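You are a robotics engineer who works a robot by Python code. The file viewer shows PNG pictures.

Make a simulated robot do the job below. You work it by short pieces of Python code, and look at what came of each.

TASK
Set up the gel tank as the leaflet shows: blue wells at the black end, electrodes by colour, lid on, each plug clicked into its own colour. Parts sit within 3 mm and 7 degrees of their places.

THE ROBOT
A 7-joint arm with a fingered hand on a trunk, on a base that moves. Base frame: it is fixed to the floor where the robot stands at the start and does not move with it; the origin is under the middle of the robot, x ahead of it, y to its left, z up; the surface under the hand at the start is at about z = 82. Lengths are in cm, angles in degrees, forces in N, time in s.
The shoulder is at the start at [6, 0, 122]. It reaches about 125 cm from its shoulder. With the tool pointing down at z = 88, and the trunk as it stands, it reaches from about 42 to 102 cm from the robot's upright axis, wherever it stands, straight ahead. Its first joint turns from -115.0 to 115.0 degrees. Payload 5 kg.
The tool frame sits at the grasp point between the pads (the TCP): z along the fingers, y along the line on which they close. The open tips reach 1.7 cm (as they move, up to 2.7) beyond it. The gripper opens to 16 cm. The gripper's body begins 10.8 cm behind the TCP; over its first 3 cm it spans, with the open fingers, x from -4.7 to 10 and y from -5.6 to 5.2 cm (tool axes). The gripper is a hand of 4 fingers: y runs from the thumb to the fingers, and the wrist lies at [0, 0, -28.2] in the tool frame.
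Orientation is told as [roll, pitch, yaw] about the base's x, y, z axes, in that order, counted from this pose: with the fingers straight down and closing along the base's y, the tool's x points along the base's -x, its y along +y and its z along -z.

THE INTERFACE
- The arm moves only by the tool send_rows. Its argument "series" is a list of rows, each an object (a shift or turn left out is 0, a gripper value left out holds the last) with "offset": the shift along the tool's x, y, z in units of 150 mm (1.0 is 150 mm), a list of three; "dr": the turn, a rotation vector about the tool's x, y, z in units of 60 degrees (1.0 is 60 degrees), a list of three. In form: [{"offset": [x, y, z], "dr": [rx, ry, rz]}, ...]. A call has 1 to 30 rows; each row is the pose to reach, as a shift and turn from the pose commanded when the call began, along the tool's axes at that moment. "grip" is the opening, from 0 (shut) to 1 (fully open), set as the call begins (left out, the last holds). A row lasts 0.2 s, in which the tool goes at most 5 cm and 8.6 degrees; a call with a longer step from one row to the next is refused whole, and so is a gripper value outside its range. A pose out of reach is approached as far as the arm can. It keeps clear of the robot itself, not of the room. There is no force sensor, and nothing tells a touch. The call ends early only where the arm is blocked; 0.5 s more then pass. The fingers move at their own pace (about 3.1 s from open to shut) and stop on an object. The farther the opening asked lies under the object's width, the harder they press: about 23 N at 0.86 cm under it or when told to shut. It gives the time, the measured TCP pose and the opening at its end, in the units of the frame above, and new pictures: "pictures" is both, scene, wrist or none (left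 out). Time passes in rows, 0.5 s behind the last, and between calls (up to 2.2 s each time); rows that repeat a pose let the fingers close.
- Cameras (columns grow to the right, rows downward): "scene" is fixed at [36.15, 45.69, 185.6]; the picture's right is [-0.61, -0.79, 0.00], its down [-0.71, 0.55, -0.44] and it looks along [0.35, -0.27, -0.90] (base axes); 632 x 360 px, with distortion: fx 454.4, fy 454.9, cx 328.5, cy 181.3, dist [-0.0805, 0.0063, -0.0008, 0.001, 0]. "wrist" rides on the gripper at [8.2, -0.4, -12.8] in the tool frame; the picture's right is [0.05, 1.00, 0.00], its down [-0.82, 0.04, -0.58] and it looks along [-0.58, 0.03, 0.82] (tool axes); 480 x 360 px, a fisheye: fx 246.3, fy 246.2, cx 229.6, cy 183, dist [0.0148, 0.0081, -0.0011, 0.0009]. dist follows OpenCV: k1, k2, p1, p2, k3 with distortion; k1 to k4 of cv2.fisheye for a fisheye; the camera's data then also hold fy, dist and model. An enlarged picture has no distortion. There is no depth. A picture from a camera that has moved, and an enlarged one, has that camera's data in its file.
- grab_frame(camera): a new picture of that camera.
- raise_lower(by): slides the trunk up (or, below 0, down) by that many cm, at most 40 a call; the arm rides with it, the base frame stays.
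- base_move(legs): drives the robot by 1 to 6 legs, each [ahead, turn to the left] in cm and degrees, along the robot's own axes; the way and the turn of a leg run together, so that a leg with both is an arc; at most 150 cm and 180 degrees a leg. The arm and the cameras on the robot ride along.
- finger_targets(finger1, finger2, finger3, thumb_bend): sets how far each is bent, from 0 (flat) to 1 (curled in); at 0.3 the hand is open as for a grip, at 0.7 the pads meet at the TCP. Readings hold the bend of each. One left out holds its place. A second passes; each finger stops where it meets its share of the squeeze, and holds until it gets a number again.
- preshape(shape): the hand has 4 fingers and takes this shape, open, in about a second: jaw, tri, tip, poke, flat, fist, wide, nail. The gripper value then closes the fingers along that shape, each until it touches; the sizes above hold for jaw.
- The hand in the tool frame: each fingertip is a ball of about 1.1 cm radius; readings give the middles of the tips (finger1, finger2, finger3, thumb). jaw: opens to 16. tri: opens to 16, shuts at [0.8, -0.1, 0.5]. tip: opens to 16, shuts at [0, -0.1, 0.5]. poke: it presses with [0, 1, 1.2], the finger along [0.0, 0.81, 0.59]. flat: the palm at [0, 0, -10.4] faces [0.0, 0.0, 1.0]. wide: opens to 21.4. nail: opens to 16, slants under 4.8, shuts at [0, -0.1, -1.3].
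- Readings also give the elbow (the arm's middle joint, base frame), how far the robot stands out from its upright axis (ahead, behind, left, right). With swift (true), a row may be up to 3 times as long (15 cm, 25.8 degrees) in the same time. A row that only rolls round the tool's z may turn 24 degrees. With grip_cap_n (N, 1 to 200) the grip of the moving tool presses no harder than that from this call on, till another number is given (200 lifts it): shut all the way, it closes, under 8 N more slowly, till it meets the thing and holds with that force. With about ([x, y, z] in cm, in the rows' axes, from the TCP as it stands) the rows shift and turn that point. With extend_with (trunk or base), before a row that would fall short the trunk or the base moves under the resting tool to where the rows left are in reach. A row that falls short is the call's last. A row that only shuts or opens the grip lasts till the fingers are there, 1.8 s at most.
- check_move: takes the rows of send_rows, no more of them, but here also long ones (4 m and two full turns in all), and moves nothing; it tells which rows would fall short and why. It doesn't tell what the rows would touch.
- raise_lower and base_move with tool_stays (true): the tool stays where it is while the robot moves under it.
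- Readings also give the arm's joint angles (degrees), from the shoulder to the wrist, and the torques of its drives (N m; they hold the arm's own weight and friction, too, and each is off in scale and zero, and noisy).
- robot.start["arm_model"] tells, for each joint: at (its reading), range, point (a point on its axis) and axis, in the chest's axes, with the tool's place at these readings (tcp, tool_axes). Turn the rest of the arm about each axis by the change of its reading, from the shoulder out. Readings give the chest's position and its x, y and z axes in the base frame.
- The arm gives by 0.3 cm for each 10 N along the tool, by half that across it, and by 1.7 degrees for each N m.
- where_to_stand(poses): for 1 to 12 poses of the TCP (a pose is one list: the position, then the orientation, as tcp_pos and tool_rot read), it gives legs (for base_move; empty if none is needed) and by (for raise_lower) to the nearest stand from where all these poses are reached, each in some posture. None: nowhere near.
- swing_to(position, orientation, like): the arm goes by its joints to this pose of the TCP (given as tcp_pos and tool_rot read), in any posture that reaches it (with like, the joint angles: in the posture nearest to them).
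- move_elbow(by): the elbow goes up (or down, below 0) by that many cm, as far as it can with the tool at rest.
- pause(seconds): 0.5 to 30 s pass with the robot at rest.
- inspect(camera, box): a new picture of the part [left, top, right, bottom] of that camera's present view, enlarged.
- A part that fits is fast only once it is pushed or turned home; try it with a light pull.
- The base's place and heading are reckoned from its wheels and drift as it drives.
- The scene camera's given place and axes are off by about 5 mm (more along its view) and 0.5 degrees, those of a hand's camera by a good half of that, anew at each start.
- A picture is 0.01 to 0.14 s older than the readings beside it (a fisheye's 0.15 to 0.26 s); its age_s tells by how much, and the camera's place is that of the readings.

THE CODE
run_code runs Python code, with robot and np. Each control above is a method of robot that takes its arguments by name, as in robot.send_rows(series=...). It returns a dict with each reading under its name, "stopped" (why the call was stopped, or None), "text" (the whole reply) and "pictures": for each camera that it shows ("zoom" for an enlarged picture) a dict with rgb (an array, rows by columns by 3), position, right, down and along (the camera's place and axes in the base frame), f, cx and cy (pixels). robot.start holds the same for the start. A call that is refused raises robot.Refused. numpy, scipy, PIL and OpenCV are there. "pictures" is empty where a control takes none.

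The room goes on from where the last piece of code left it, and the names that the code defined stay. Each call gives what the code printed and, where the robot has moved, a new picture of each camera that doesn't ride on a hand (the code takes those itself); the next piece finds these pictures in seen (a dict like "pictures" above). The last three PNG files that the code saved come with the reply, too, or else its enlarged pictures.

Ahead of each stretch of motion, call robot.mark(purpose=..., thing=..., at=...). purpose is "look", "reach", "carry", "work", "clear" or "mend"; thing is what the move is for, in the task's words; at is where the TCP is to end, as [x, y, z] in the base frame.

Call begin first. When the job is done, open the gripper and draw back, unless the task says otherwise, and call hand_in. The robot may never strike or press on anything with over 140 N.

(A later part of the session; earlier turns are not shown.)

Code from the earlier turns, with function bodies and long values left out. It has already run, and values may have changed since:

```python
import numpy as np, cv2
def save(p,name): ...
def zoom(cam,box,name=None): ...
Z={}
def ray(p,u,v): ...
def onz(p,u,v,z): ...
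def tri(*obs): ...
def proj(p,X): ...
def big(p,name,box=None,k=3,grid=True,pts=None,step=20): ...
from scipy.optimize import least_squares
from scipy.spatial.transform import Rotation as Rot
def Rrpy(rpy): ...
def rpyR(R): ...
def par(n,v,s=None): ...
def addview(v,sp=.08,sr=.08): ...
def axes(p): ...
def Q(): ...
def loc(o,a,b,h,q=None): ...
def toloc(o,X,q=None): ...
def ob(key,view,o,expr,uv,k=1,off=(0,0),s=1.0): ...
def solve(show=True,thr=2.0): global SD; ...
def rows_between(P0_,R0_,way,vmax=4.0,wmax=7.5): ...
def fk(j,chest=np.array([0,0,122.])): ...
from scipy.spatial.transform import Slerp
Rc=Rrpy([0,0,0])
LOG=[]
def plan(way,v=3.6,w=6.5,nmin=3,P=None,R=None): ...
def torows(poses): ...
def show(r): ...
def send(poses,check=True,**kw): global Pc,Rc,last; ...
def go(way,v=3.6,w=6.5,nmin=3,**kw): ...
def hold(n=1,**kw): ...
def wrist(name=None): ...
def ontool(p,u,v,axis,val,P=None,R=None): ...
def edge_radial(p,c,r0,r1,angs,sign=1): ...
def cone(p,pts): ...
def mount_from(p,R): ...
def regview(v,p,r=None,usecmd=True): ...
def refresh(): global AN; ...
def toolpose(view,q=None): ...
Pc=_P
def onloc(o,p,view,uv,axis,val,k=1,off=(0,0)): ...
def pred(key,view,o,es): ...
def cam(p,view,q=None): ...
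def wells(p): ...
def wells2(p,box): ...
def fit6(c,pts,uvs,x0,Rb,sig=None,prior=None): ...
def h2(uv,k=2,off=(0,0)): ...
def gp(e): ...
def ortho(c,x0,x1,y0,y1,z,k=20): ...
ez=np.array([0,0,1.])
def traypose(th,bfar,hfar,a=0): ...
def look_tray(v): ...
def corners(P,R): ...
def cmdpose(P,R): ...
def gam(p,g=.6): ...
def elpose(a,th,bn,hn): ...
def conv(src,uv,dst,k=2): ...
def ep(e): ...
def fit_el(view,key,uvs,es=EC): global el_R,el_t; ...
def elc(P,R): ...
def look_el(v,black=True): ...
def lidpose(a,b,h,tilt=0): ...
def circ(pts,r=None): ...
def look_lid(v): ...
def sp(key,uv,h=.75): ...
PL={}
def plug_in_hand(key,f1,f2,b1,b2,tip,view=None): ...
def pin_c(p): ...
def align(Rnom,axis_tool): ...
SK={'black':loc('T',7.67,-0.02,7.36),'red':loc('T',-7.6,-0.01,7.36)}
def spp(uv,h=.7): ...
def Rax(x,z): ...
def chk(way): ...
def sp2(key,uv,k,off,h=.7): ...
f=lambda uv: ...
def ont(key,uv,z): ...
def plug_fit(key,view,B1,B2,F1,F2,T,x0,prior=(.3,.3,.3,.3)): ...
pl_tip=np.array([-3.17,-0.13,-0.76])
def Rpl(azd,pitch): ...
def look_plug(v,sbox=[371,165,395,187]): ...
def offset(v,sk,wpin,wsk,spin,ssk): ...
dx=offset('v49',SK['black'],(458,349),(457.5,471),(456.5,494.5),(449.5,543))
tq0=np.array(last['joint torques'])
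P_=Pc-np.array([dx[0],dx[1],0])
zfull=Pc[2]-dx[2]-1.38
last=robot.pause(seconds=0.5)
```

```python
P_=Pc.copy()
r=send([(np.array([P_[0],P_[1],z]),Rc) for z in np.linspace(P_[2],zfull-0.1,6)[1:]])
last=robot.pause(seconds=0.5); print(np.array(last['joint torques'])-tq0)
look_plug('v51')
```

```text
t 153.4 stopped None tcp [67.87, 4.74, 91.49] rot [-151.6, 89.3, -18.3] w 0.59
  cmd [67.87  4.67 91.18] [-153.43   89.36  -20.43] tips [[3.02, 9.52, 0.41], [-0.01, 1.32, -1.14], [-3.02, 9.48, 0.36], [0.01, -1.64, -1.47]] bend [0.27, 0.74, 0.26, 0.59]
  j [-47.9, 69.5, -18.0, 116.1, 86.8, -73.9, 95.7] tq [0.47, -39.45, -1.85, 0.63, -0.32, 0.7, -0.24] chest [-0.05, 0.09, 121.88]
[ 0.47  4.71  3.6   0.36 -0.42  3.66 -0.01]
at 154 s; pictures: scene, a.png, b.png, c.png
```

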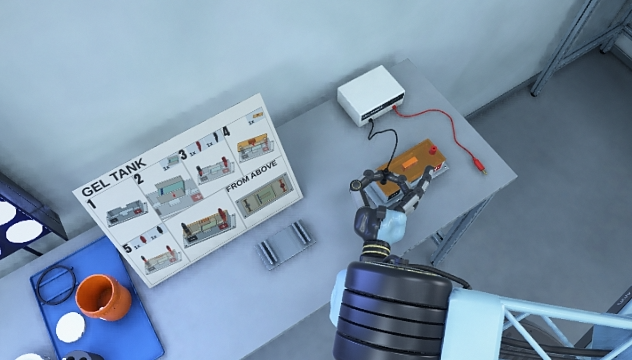

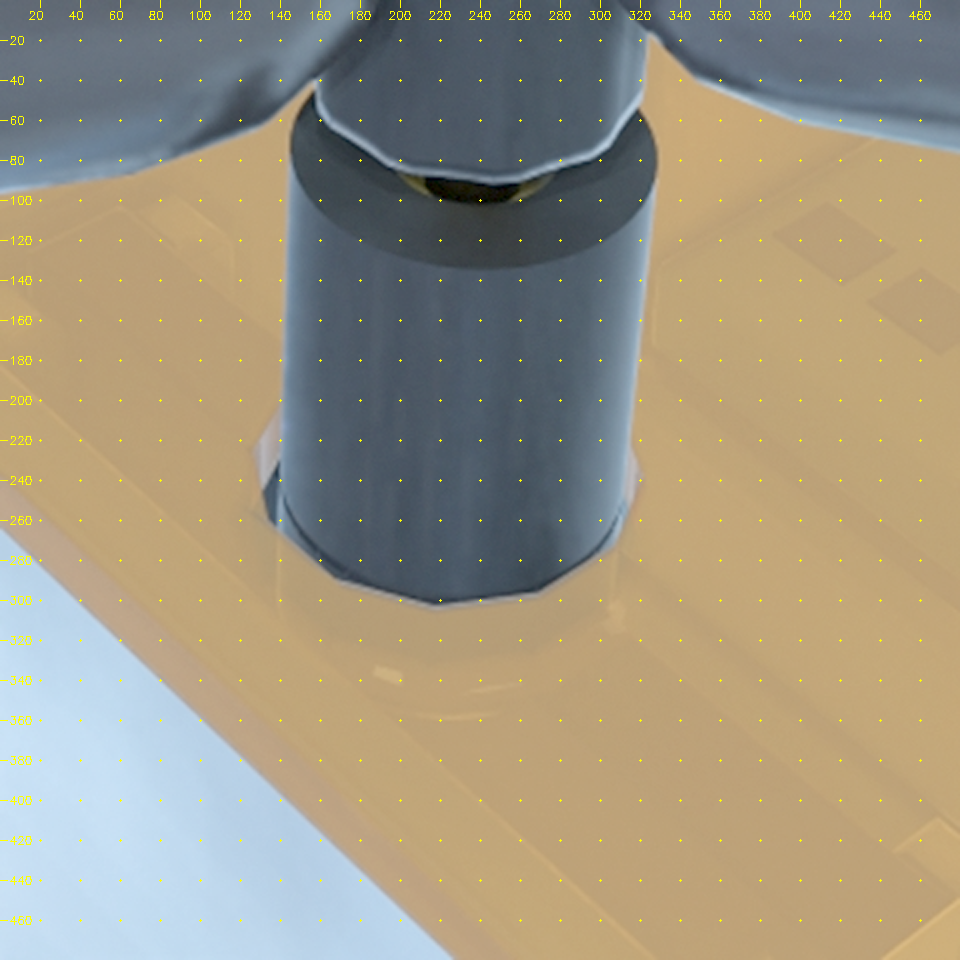

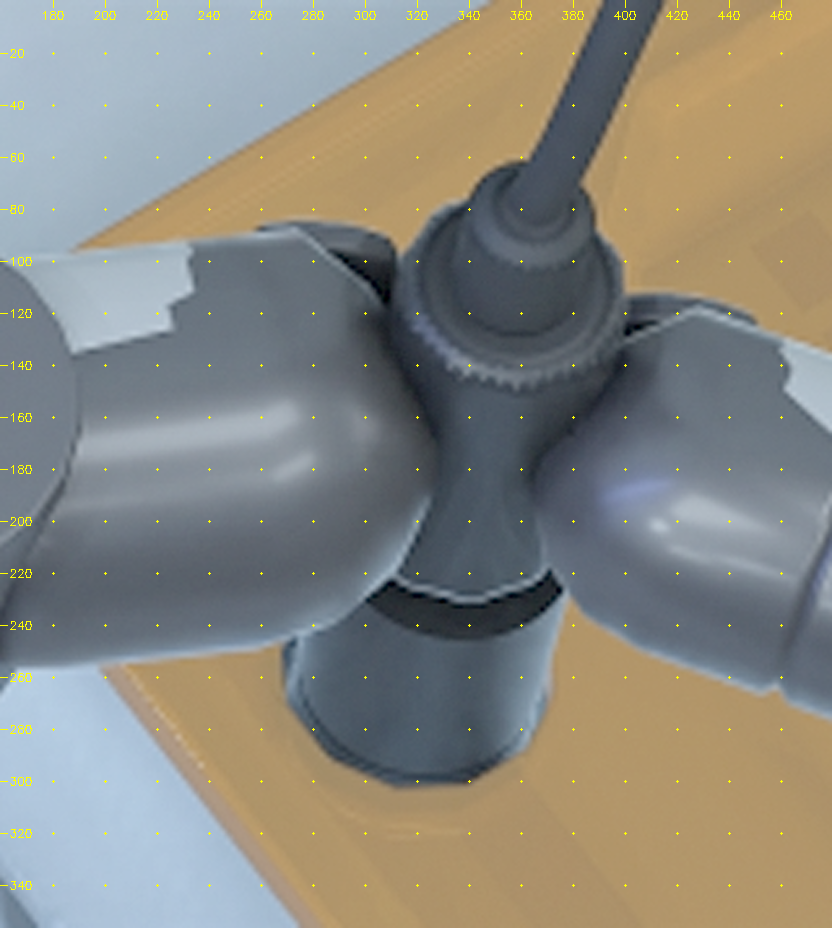

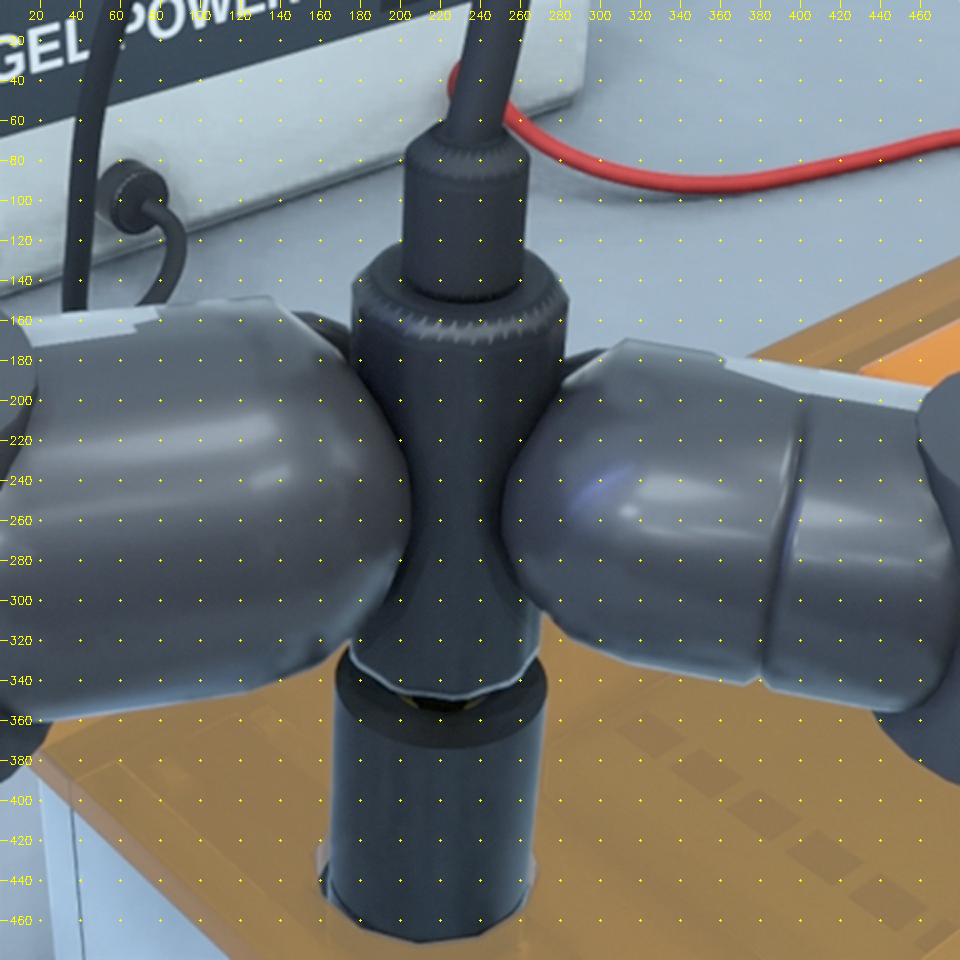

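```python
P_=Pc.copy()
r=send([(P_-ez*z,Rc) for z in (0,0.05,.18,.32,.46,.55)],grip=0,grip_cap_n=200)
last=robot.pause(seconds=0.5); print(np.array(last['joint torques'])-tq0)
look_plug('v52')
```

```text
t 155.2 stopped None tcp [67.74, 4.8, 91.21] rot [-151.4, 89.3, -18.4] w 0.49
  cmd [67.87  4.67 90.63] [-153.43   89.36  -20.43] tips [[3.02, 9.52, 0.41], [0.07, 1.17, -1.22], [-3.02, 9.48, 0.36], [0.01, -1.54, -1.45]] bend [0.27, 0.74, 0.26, 0.59]
  j [-47.8, 70.0, -17.9, 115.7, 87.0, -74.0, 95.8] tq [1.46, -36.94, 0.02, -0.3, -0.17, 1.68, -0.24] chest [-0.06, 0.09, 121.87]
[ 0.68  6.09  4.67  0.94 -0.65  5.    0.02]
at 156 s; pictures: scene, a.png, b.png, c.png
```

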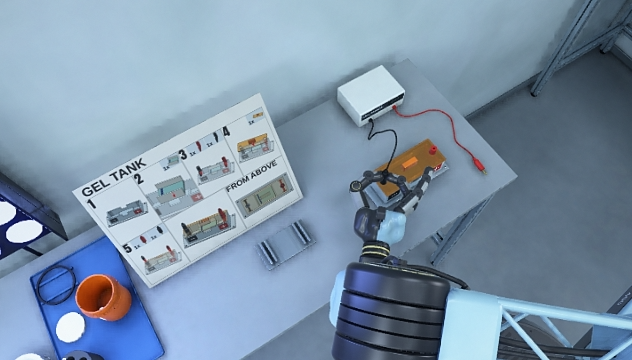

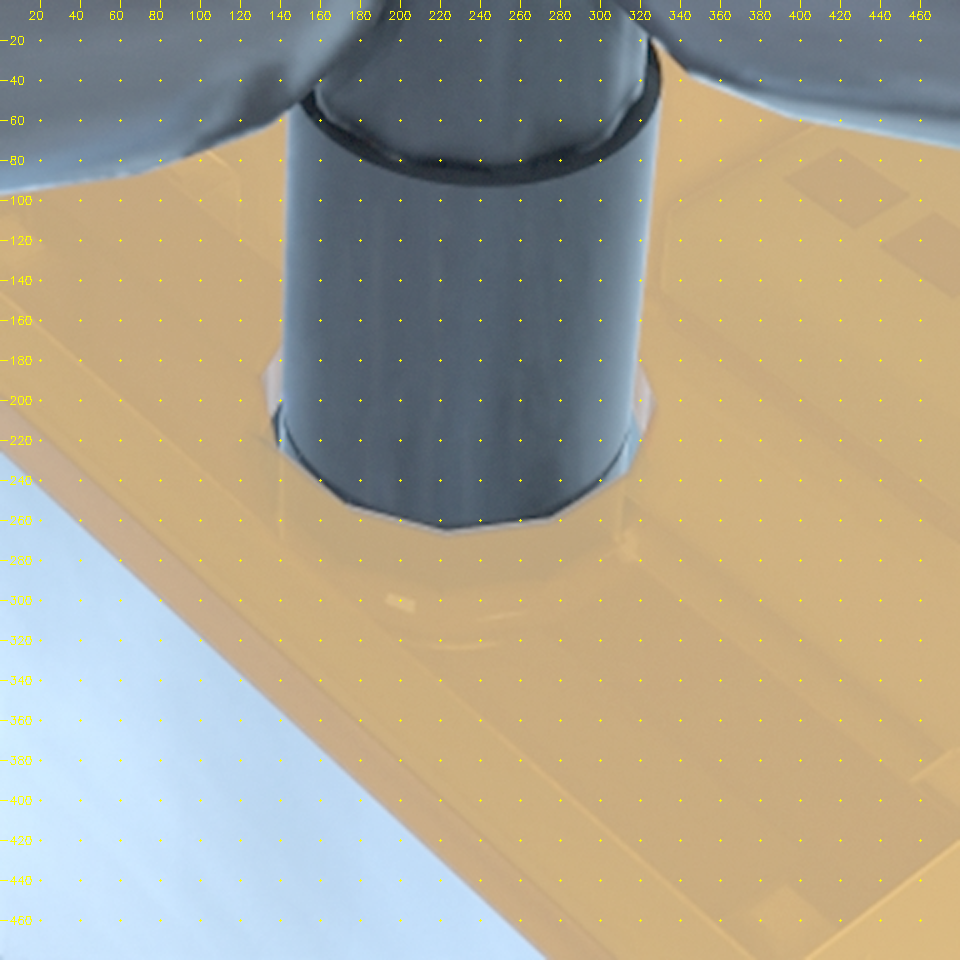

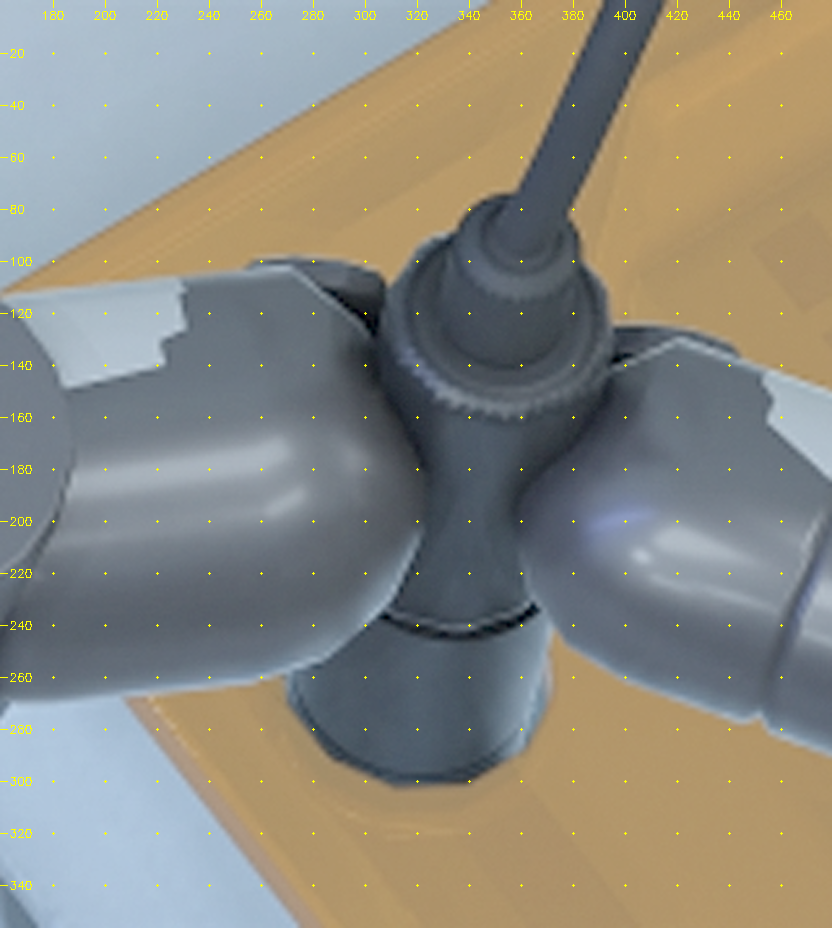

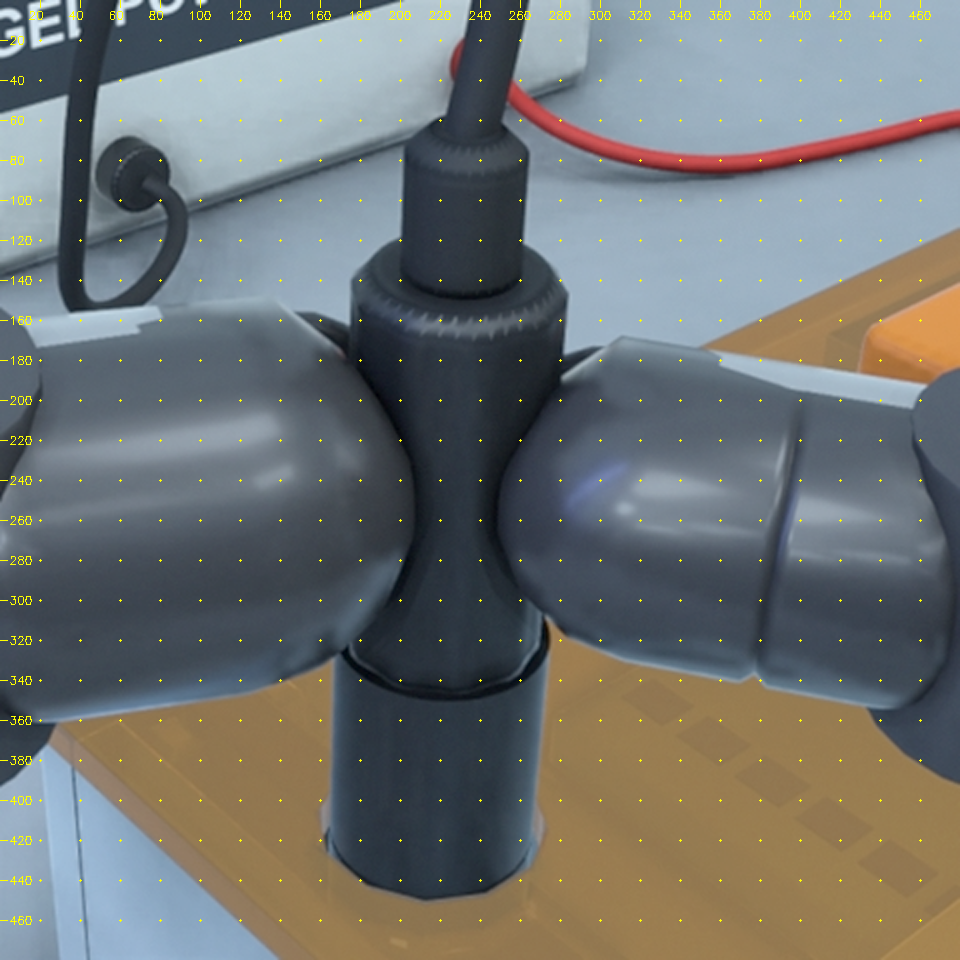

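```python
P_=Pc.copy()
r=send([(np.array([P_[0],P_[1],z]),Rc) for z in (90.9,91.15,91.3,91.4)])
last=robot.pause(seconds=0.5); print(np.array(last['joint torques'])-tq0)
look_plug('v53')
```

```text
t 156.8 stopped None tcp [67.95, 4.61, 91.33] rot [-158.1, 89.4, -24.9] w 0.49
  cmd [67.87  4.67 91.4 ] [-153.43   89.36  -20.43] tips [[3.02, 9.52, 0.41], [0.07, 1.17, -1.22], [-3.02, 9.48, 0.36], [0.01, -1.54, -1.45]] bend [0.27, 0.74, 0.26, 0.59]
  j [-47.9, 69.5, -18.0, 116.1, 86.8, -73.9, 95.7] tq [0.68, -43.45, -5.71, 0.06, 0.34, -3.39, -0.25] chest [-0.01, 0.03, 121.85]
[ 0.54  0.23 -0.36  0.6   0.13 -0.27  0.05]
at 157 s; pictures: scene, a.png, b.png, c.png
```

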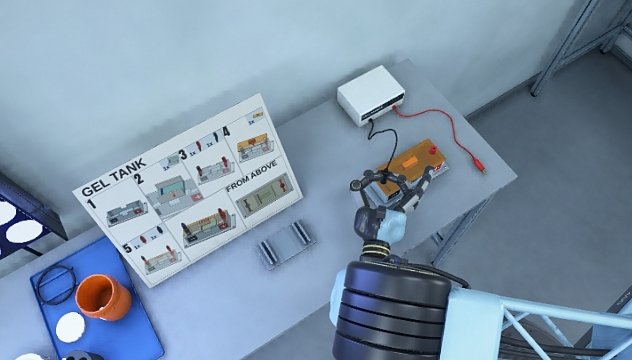

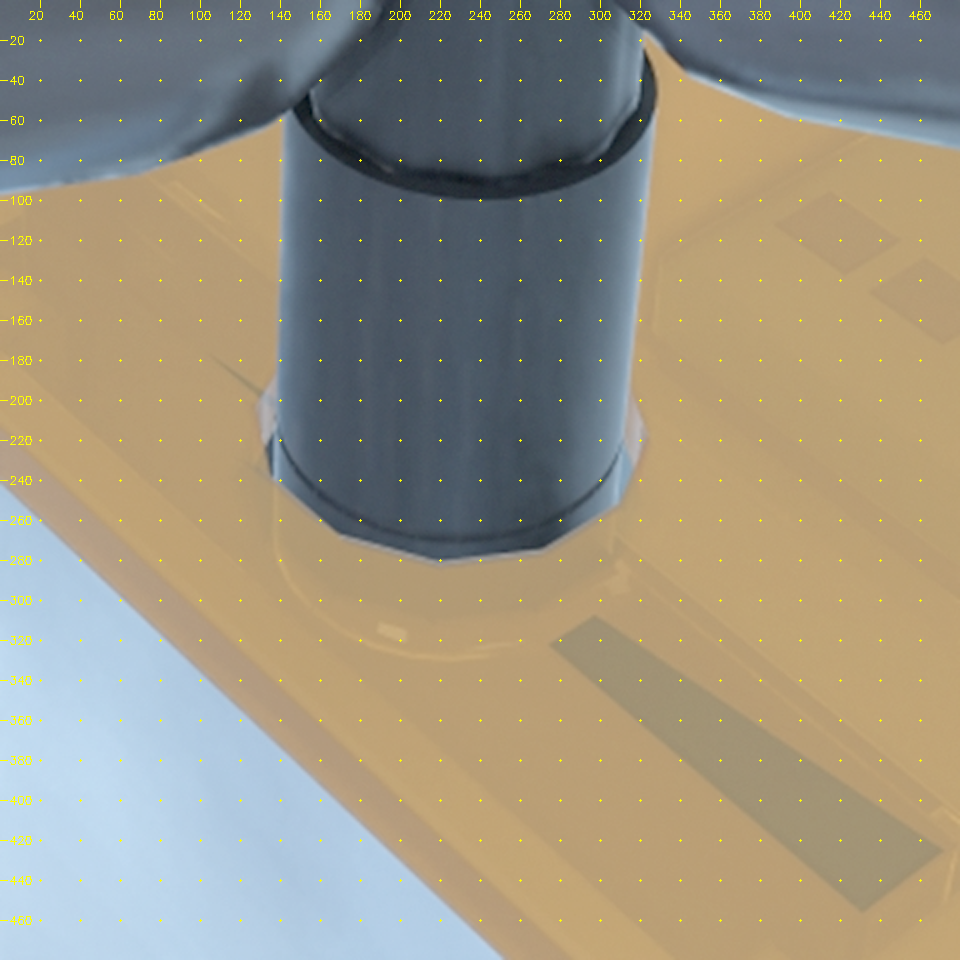

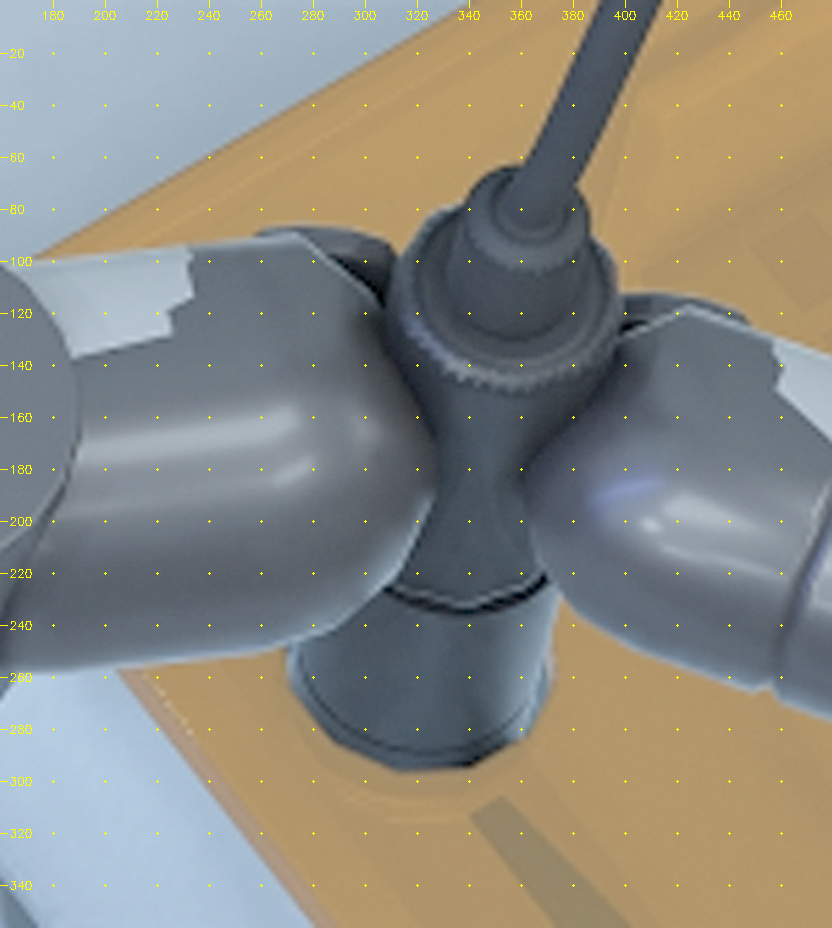

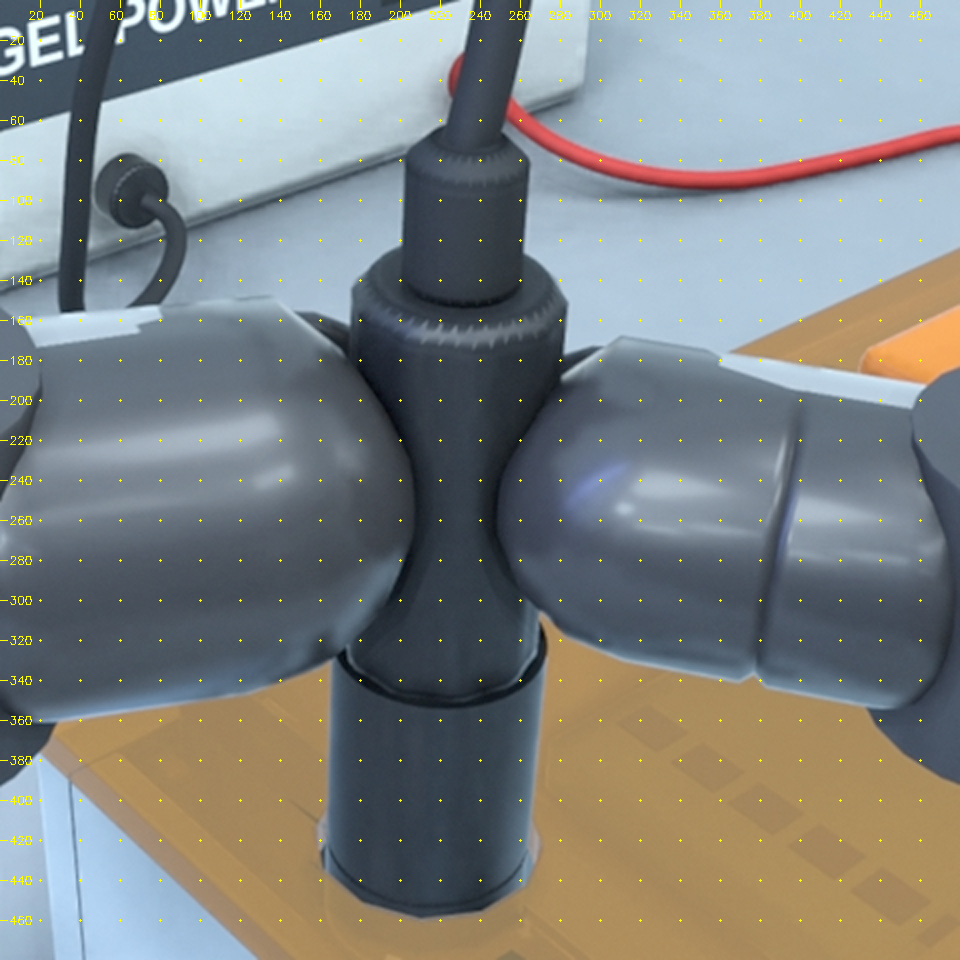

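```python
P_=Pc.copy()
r=send([(np.array([P_[0],P_[1],z]),Rc) for z in (91.2,91.0,90.9,91.05)])
robot.mark(purpose='clear',thing='black plug',at=(Pc-Rc[:,2]*4+ez*.8).tolist())
r=hold(1,grip=2.8/16)
print(r['fingertips'])
r=go([(Pc-Rc[:,2]*2.5+ez*.2,Rc),(Pc-Rc[:,2]*5+ez*1.0,Rc)],v=1.6)
Z['v54']=wrist('a.png'); Z['v54b']=zoom('wrist',[185,95,275,205]); big(gam(Z['v54b'],.6),'b.png',k=2)
Z['pr']=zoom('scene',[459,148,499,182]); big(Z['pr'],'c.png',[170,30,470,340],k=3)
```

```text
t 158.2 stopped None tcp [67.74, 4.68, 91.22] rot [-156.0, 89.4, -22.8] w 0.49
  cmd [67.87  4.67 91.05] [-153.43   89.36  -20.43] tips [[3.02, 9.52, 0.41], [0.07, 1.17, -1.22], [-3.02, 9.48, 0.36], [0.01, -1.54, -1.45]] bend [0.27, 0.74, 0.26, 0.59]
  j [-47.8, 69.9, -17.9, 115.9, 86.9, -74.0, 95.8] tq [0.82, -41.35, -3.96, 1.65, 0.58, -1.72, -0.3] chest [-0.03, 0.04, 121.87]
t 159.8 stopped None tcp [67.85, 4.54, 90.95] rot [-159.7, 89.4, -26.7] w 2.87
  cmd [67.87  4.67 91.05] [-153.43   89.36  -20.43] tips [[3.03, 12.41, -1.38], [-0.01, 2.55, -1.22], [-2.92, 12.41, -1.45], [0.02, -2.67, -1.33]] bend [0.03, 0.68, 0.02, 0.53]
  j [-47.8, 70.0, -17.9, 115.9, 86.9, -74.0, 95.8] tq [0.36, -43.9, -5.05, 0.11, 0.15, -3.01, -0.27] chest [-0.01, 0.03, 121.85]
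[[3.03, 12.41, -1.38], [-0.01, 2.55, -1.22], [-2.92, 12.41, -1.45], [0.02, -2.67, -1.33]]
t 161.4 stopped None tcp [64.45, 8.35, 92.03] rot [-158.8, 89.5, -25.8] w 2.86
  cmd [64.46  8.32 92.  ] [-153.43   89.36  -20.43] tips [[3.05, 12.39, -1.52], [0.02, 2.41, -1.26], [-2.97, 12.55, -1.53], [0.02, -2.67, -1.33]] bend [0.02, 0.68, 0.01, 0.53]
  j [-51.0, 67.9, -15.1, 117.7, 91.0, -76.4, 94.7] tq [0.52, -43.18, -4.38, 0.4, 0.28, -3.16, -0.25] chest [-0.01, 0.03, 121.85]
at 161 s; pictures: scene, a.png, b.png, c.png
```

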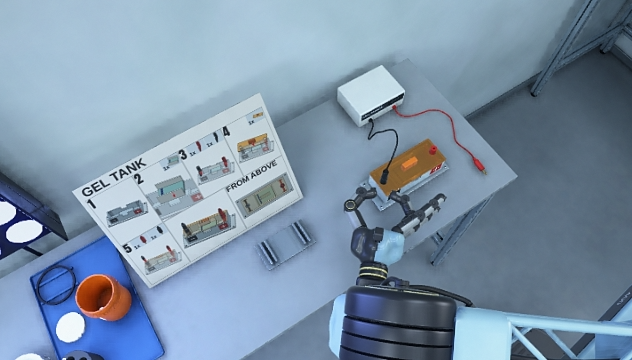

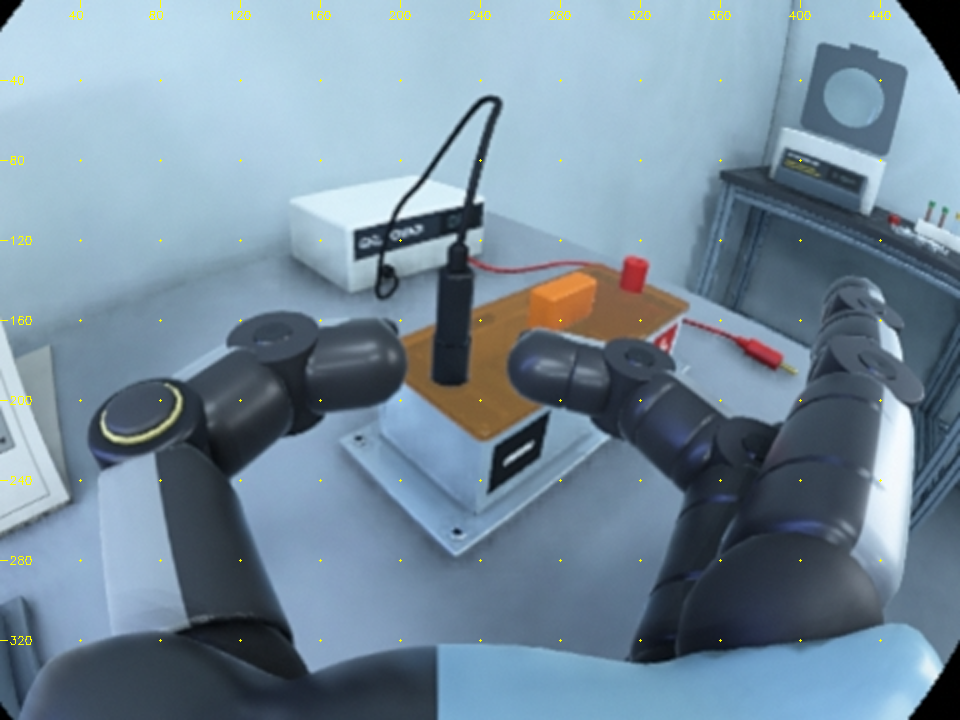

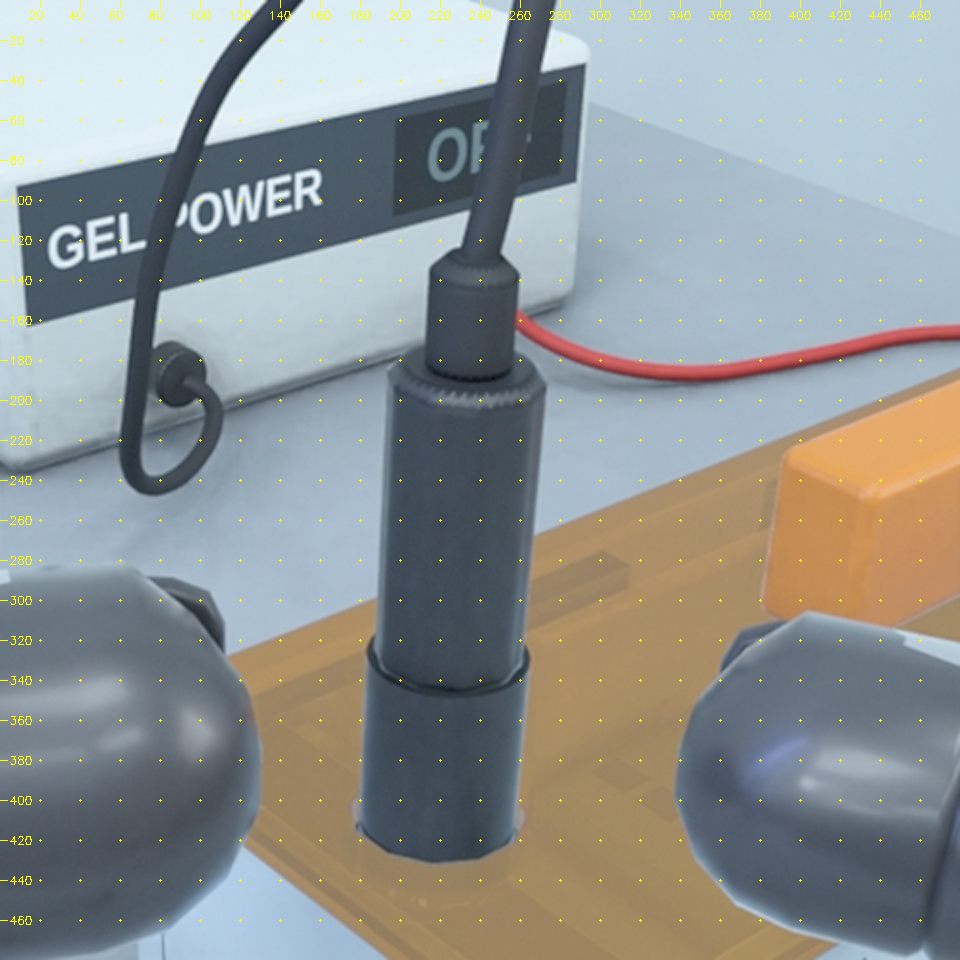

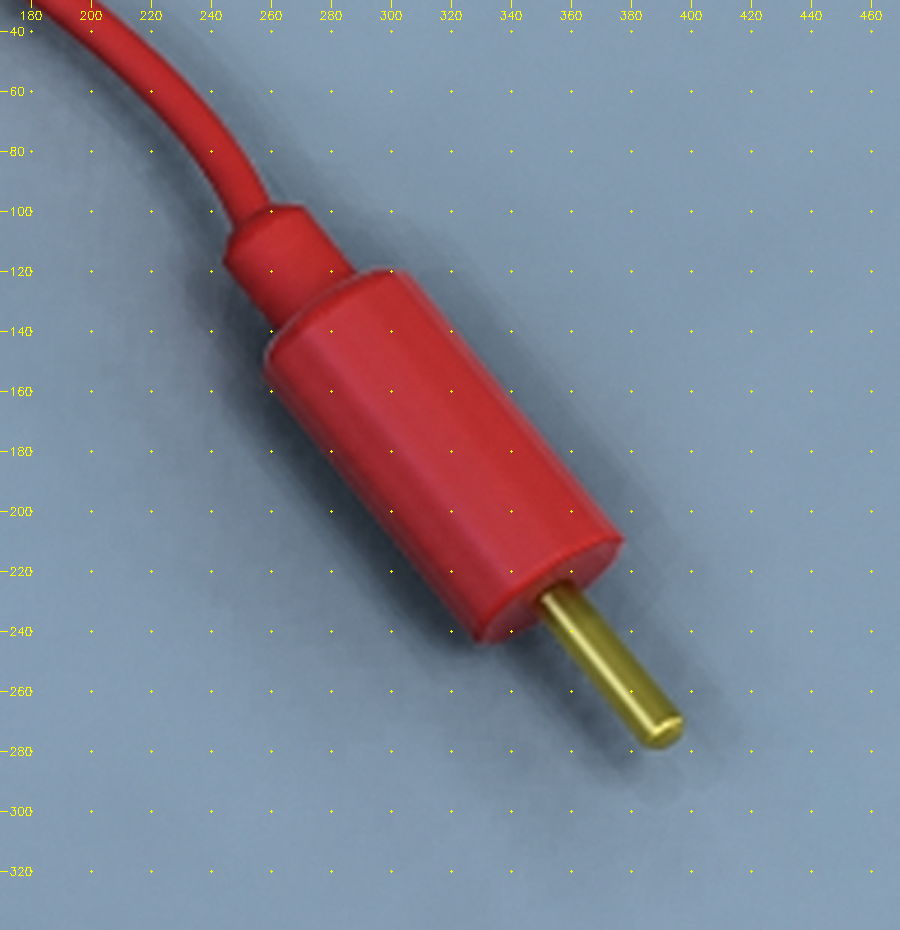

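```python
print(Pc, rpyR(Rc), PL, SK)
p=robot.grab_frame(camera='scene')
from PIL import Image
Image.fromarray(p['pictures']['scene']['rgb']).resize((1264,720),Image.LANCZOS).save('s.png')
```

```text
[64.46  8.32 92.  ] [-153.43   89.36  -20.43] {'black': {'F': array([55.39, 14.37, 82.74]), 'B': array([58.29, 14.08, 82.74]), 'T': array([53.89, 14.51, 82.74]), 'd': array([ 1.  , -0.09,  0.  ]), 'yaw': np.float64(-5.436156869192203)}, 'red': {'F': array([ 55.84, -19.31,  82.74]), 'B': array([ 58.71, -19.76,  82.74]), 'T': array([ 54.37, -19.08,  82.74]), 'd': array([ 0.99, -0.15,  0.  ]), 'yaw': np.float64(-8.365709297922946)}} {'black': array([67.43,  5.39, 89.35]), 'red': array([66.26, -9.83, 89.35])}
at 161 s; pictures: s.png
```

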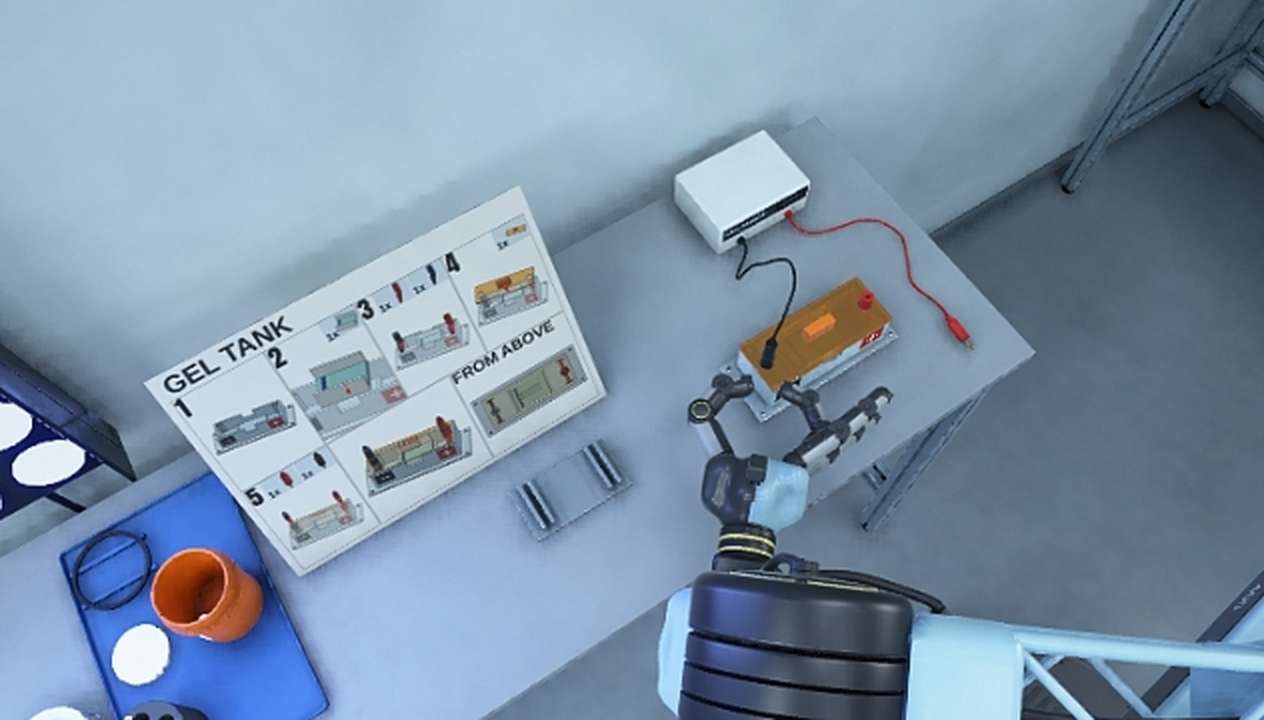

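```python
d=PL['red']['d'].copy(); d[2]=0; d/=np.linalg.norm(d)
Bk=np.array([58.72,-19.755,82.7]); G=Bk-d*1.25
Rg=Rpl(-8.4,0)
Pg=G+Rg[:,1]*0.07
print(G,Pg)
def mid(t): return Slerp([0,1],Rot.from_matrix([Rc,Rg]))(t).as_matrix()
way=[([59.5,7.5,94.0],mid(.12)),([56.0,-5,94.0],mid(.55)),([57.0,-17.5,89.5],mid(.95)),([Pg[0],Pg[1],86],Rg),([Pg[0],Pg[1],83.7],Rg)]
ps=plan(way); print(len(ps))
for p_,R_ in ps: 
    print(p_.round(1), 'thumb elbow',(p_+R_@[0,-6.5,-6]).round(1),'outer',(p_+R_@[-3,12,-1]).round(1),(p_+R_@[3,12,-1]).round(1))
print(robot.check_move(series=torows(ps))['text'])
for az in (-6,-20,10):
    Rn=Rpl(az,90); tg=SK['red']+ez*1-Rn@pl_tip
    print(az,tg); chk(way+[([Pg[0],Pg[1],82],Rg),([Pg[0],Pg[1],92],Rg),([62,-14,97],Rpl((az-8)/2,45)),(tg+ez*2,Rn),(tg,Rn),(tg-ez*2.6,Rn)])
print(last['text'])
```

```text
[ 57.48 -19.57  82.7 ] [ 57.47 -19.64  82.7 ]
18
[63.5  8.3 92.4] thumb elbow [64.1 17.1 92.5] outer [54.1  0.8 89.5] [54.2  0.7 95.5]
[61.1  8.  93.5] thumb elbow [61.5 16.8 93.8] outer [51.7  0.3 90.9] [52.2  0.  96.9]
[59.2  7.3 94. ] thumb elbow [59.3 16.1 94.8] outer [49.9 -0.6 92. ] [51.  -1.1 97.9]
[58.3  6.1 94. ] thumb elbow [58.2 14.8 95.2] outer [49.  -2.1 92.5] [50.7 -2.8 98.2]
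[57.5  4.3 94. ] thumb elbow [57.2 12.9 95.7] outer [48.4 -4.1 93. ] [50.7 -5.1 98.4]
[56.9  2.1 94. ] thumb elbow [56.4 10.6 96.2] outer [48.  -6.6 93.4] [50.9 -7.8 98.5]
[56.4 -0.3 94. ] thumb elbow [55.9  8.1 96.7] outer [47.8 -9.3 93.8] [ 51.2 -10.6  98.6]
[56.1 -2.7 94. ] thumb elbow [55.6  5.5 97.1] outer [ 47.9 -12.   94.2] [ 51.7 -13.4  98.5]
[56.  -4.9 94. ] thumb elbow [55.5  3.1 97.6] outer [ 48.1 -14.5  94.5] [ 52.5 -16.   98.3]
[56.  -7.1 93.9] thumb elbow [55.6  0.8 97.9] outer [ 48.6 -17.   94.6] [ 53.3 -18.5  97.9]
[56.1 -9.2 93.4] thumb elbow [55.9 -1.6 97.9] outer [ 49.1 -19.4  94.3] [ 54.2 -20.9  97.2]
[ 56.3 -11.4  92.8] thumb elbow [56.2 -4.  97.6] outer [ 49.8 -21.9  93.8] [ 55.2 -23.3  96. ]
[ 56.5 -13.6  91.8] thumb elbow [56.7 -6.5 97.1] outer [ 50.5 -24.4  92.9] [ 56.1 -25.7  94.5]
[ 56.8 -15.7  90.7] thumb elbow [57.2 -8.9 96.2] outer [ 51.2 -26.8  91.8] [ 57.  -28.   92.8]
[ 57.  -17.8  89.3] thumb elbow [ 57.8 -11.2  95.1] outer [ 52.  -29.1  90.3] [ 57.9 -30.1  90.7]
[ 57.5 -19.6  86.2] thumb elbow [ 58.4 -13.2  92.2] outer [ 52.7 -31.1  87.2] [ 58.7 -31.9  87.3]
[ 57.5 -19.6  84.3] thumb elbow [ 58.4 -13.2  90.3] outer [ 52.8 -31.1  85.3] [ 58.7 -32.   85.3]
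[ 57.5 -19.6  83.7] thumb elbow [ 58.4 -13.2  89.7] outer [ 52.8 -31.1  84.7] [ 58.7 -32.   84.7]
every row is in reach
fingertips at the last pose, as now bent (base frame): [[58.6, -32.4, 85.2], [57.1, -22.0, 84.9], [52.7, -31.6, 85.2], [57.9, -17.0, 85.1]]
-6 [ 67.   -10.04  93.52]
13 every row is in reach
fingertips at the last pose, as now bent (base frame): [[64.2, -22.3, 93.9], [65.5, -12.3, 91.0], [64.2, -22.4, 87.9], [65.9, -7.2, 91.0]]
-20 [ 66.93 -10.22  93.52]
13 every row is in reach
fingertips at the last pose, as now bent (base frame): [[61.3, -21.4, 93.9], [65.0, -12.1, 91.0], [61.2, -21.5, 87.9], [66.5, -7.2, 91.0]]
10 [67.03 -9.83 93.52]
13 every row is in reach
fingertips at the last pose, as now bent (base frame): [[67.7, -22.3, 93.9], [66.2, -12.4, 90.9], [67.7, -22.4, 87.9], [65.2, -7.4, 91.0]]
time: 161.4
tcp_pos: [64.45, 8.35, 92.03]
tool_rot: [-158.8, 89.5, -25.8]
gripper_width: 2.86
shape: nail
bend: [0.02, 0.68, 0.01, 0.53]
fingertips: [[3.05, 12.39, -1.52], [0.02, 2.41, -1.26], [-2.97, 12.55, -1.53], [0.02, -2.67, -1.33]]
joint angles: [-51.0, 67.9, -15.1, 117.7, 91.0, -76.4, 94.7]
joint torques: [0.52, -43.18, -4.38, 0.4, 0.28, -3.16, -0.25]
elbow: [36.92, 36.33, 136.53]
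joints allow a turn about the tool's z of: [80.0, -260.0]
trunk travel left (down, up): [-57.5, 41.5]
robot x, y, heading: [-0.24, -0.19, -0.0]
stands out: [68.4, 31.0, 45.5, 35.0]
chest position: [-0.01, 0.03, 121.85]
chest axes: [[1.0, 0.0, 0.0], [0.0, 1.0, -0.0003], [0.0, 0.0003, 1.0]]
at 161 s; pictures: scene
```

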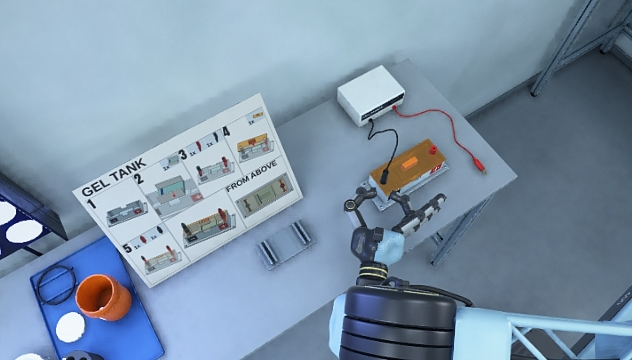

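```python
robot.mark(purpose='reach',thing='red plug',at=[float(Pg[0]),float(Pg[1]),81.9])
r=go(way,grip=2.4/16)
r=robot.pause(seconds=0.5); last=r; show(r)
Z['r1w']=zoom('wrist',[175,115,285,225]); regview('r1',Z['r1w'])
cw=cam(Z['r1w'],'r1')
P,R=toolpose('r1')
pts=proj(cw,np.array([PL['red']['F'],PL['red']['B'],PL['red']['T'],P+R@np.array([0,-0.07,1.0])]))
print(pts*2)
big(gam(Z['r1w'],.8),'a.png',k=2,pts=pts)
wrist('b.png')
```

```text
t 163.7 stopped None tcp [56.16, -2.76, 93.93] rot [12.2, 46.5, 160.1] w 2.36
  cmd [ 57.47 -19.64  83.7 ] [  0.    0.  171.6] tips [[3.05, 12.15, -1.23], [0.04, 2.27, -1.22], [-2.97, 12.55, -1.53], [0.05, -2.5, -1.29]] bend [0.03, 0.7, 0.01, 0.55]
  j [-31.9, 38.7, -16.7, 146.7, 44.7, -42.3, 92.7] tq [0.1, -31.2, -1.41, -1.12, 0.33, -2.12, -0.16] chest [-0.04, -0.2, 122.06]
t 164.2 stopped None tcp [56.17, -2.71, 93.93] rot [12.2, 46.5, 160.1] w 2.36
  cmd [ 57.47 -19.64  83.7 ] [  0.    0.  171.6] tips [[3.05, 12.15, -1.23], [0.04, 2.27, -1.22], [-2.97, 12.55, -1.53], [0.05, -2.5, -1.29]] bend [0.03, 0.7, 0.01, 0.55]
  j [-31.9, 38.7, -16.7, 146.6, 44.8, -42.3, 92.7] tq [0.14, -31.18, -1.32, -1.02, 0.44, -2.31, -0.19] chest [0.06, -0.0, 122.01]
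[[1181.1   357.2 ]
 [1099.78  137.64]
 [1223.74  472.17]
 [ 462.61  428.17]]
at 164 s; pictures: scene, a.png, b.png
```

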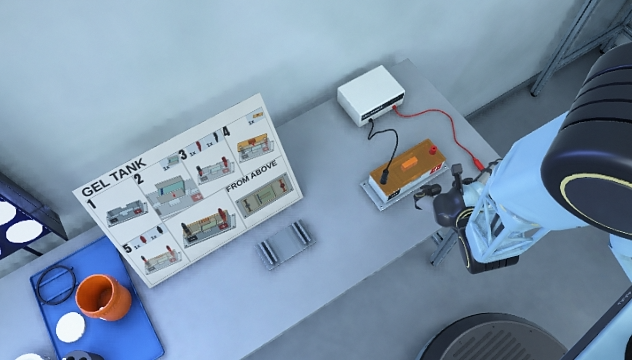

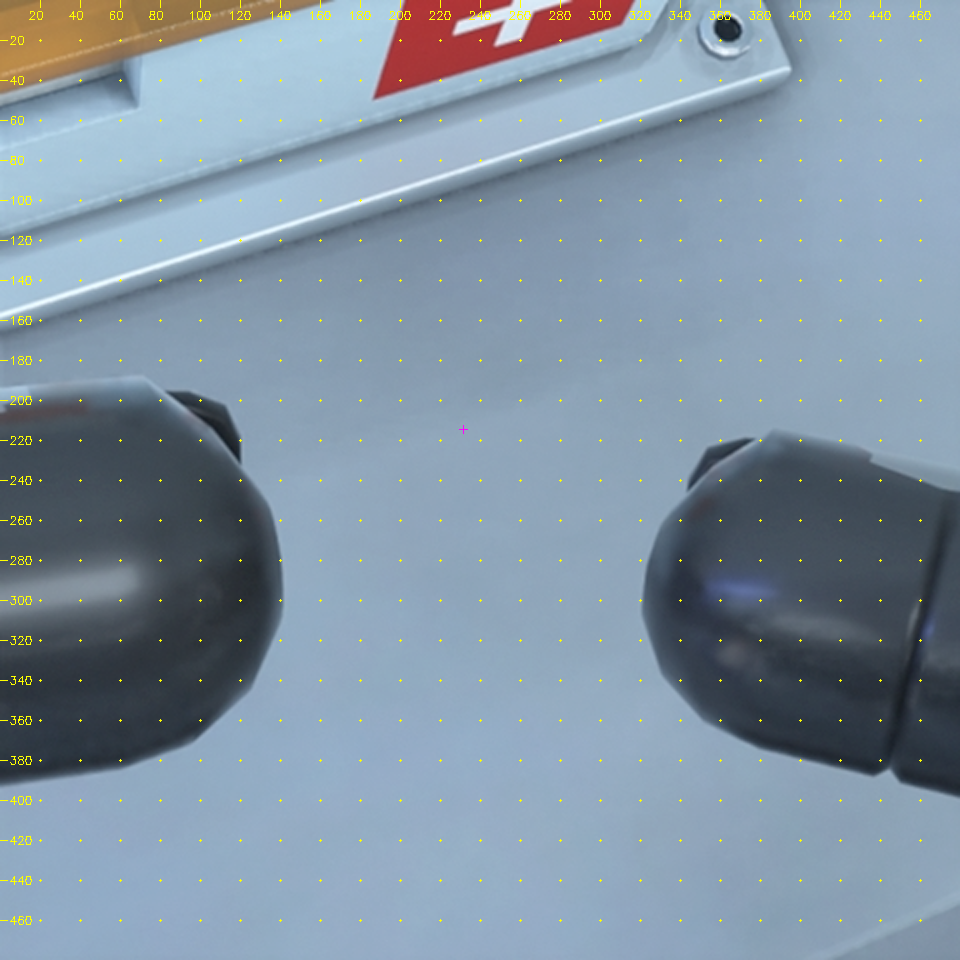

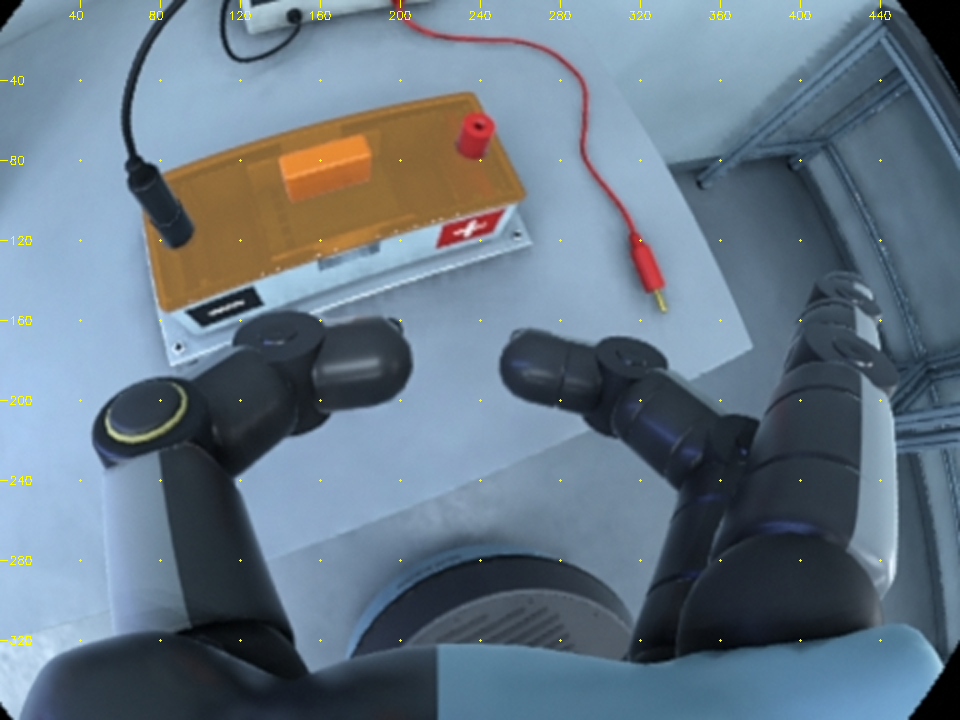

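```python
print(LOG[-1][2]['text'])
print(robot.start['arm_model'])
print(ps[7][0], rpyR(ps[7][1]), ps[8][0], rpyR(ps[8][1]))
```

```text
time: 163.7
tcp_pos: [56.16, -2.76, 93.93]
tool_rot: [12.2, 46.5, 160.1]
gripper_width: 2.36
shape: nail
bend: [0.03, 0.7, 0.01, 0.55]
fingertips: [[3.05, 12.15, -1.23], [0.04, 2.27, -1.22], [-2.97, 12.55, -1.53], [0.05, -2.5, -1.29]]
joint angles: [-31.9, 38.7, -16.7, 146.7, 44.7, -42.3, 92.7]
joint torques: [0.1, -31.2, -1.41, -1.12, 0.33, -2.12, -0.16]
elbow: [35.46, 17.17, 158.48]
out of reach, approached as far as the arm can: row 9 (row 9: joint 4 at its end (1 is at the shoulder); short by 2.3 cm and 7.0 degrees)
joints allow a turn about the tool's z of: [140.0, -320.0]
trunk travel left (down, up): [-57.5, 41.5]
robot x, y, heading: [-0.24, -0.19, -0.0]
stands out: [59.7, 31.0, 35.0, 35.0]
chest position: [-0.04, -0.2, 122.06]
chest axes: [[1.0, 0.0001, -0.0001], [-0.0001, 1.0, 0.0004], [0.0001, -0.0004, 1.0]]
{'at': [28.04, 24.92, 24.49, 114.41, -14.59, 43.62, -84.93], 'range': [[-112.0, 112.0], [-18.0, 155.0], [-147.0, 147.0], [2.0, 147.0], [-164.0, 164.0], [-115.0, 115.0], [-172.0, 172.0]], 'point': [[5.99, 0.0, -9.99], [5.99, 0.0, 0.01], [11.56, -2.97, 13.59], [28.54, -9.98, 43.63], [41.78, -9.89, 35.84], [63.32, -7.96, 13.16], [63.32, -7.95, 6.16]], 'axis': [[0.0001, 0.0, -1.0], [0.4701, 0.8826, 0.0001], [0.3718, -0.1981, 0.907], [0.0959, 0.9799, 0.1747], [0.6872, 0.0618, -0.7238], [-0.0887, 0.9961, 0.0008], [0.0001, 0.0009, -1.0]], 'slides': [False, False, False, False, False, False, False], 'tcp': [63.32, -7.93, -15.01], 'tool_axes': [[-1.0, -0.0002, -0.0001], [-0.0002, 1.0, 0.0009], [0.0001, 0.0009, -1.0]]}
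[56.1  -2.72 94.  ] [ 11.62  46.62 159.86] [56.   -4.94 94.  ] [ 10.4   40.38 161.1 ]
at 164 s; pictures: none, as the robot has not moved
```

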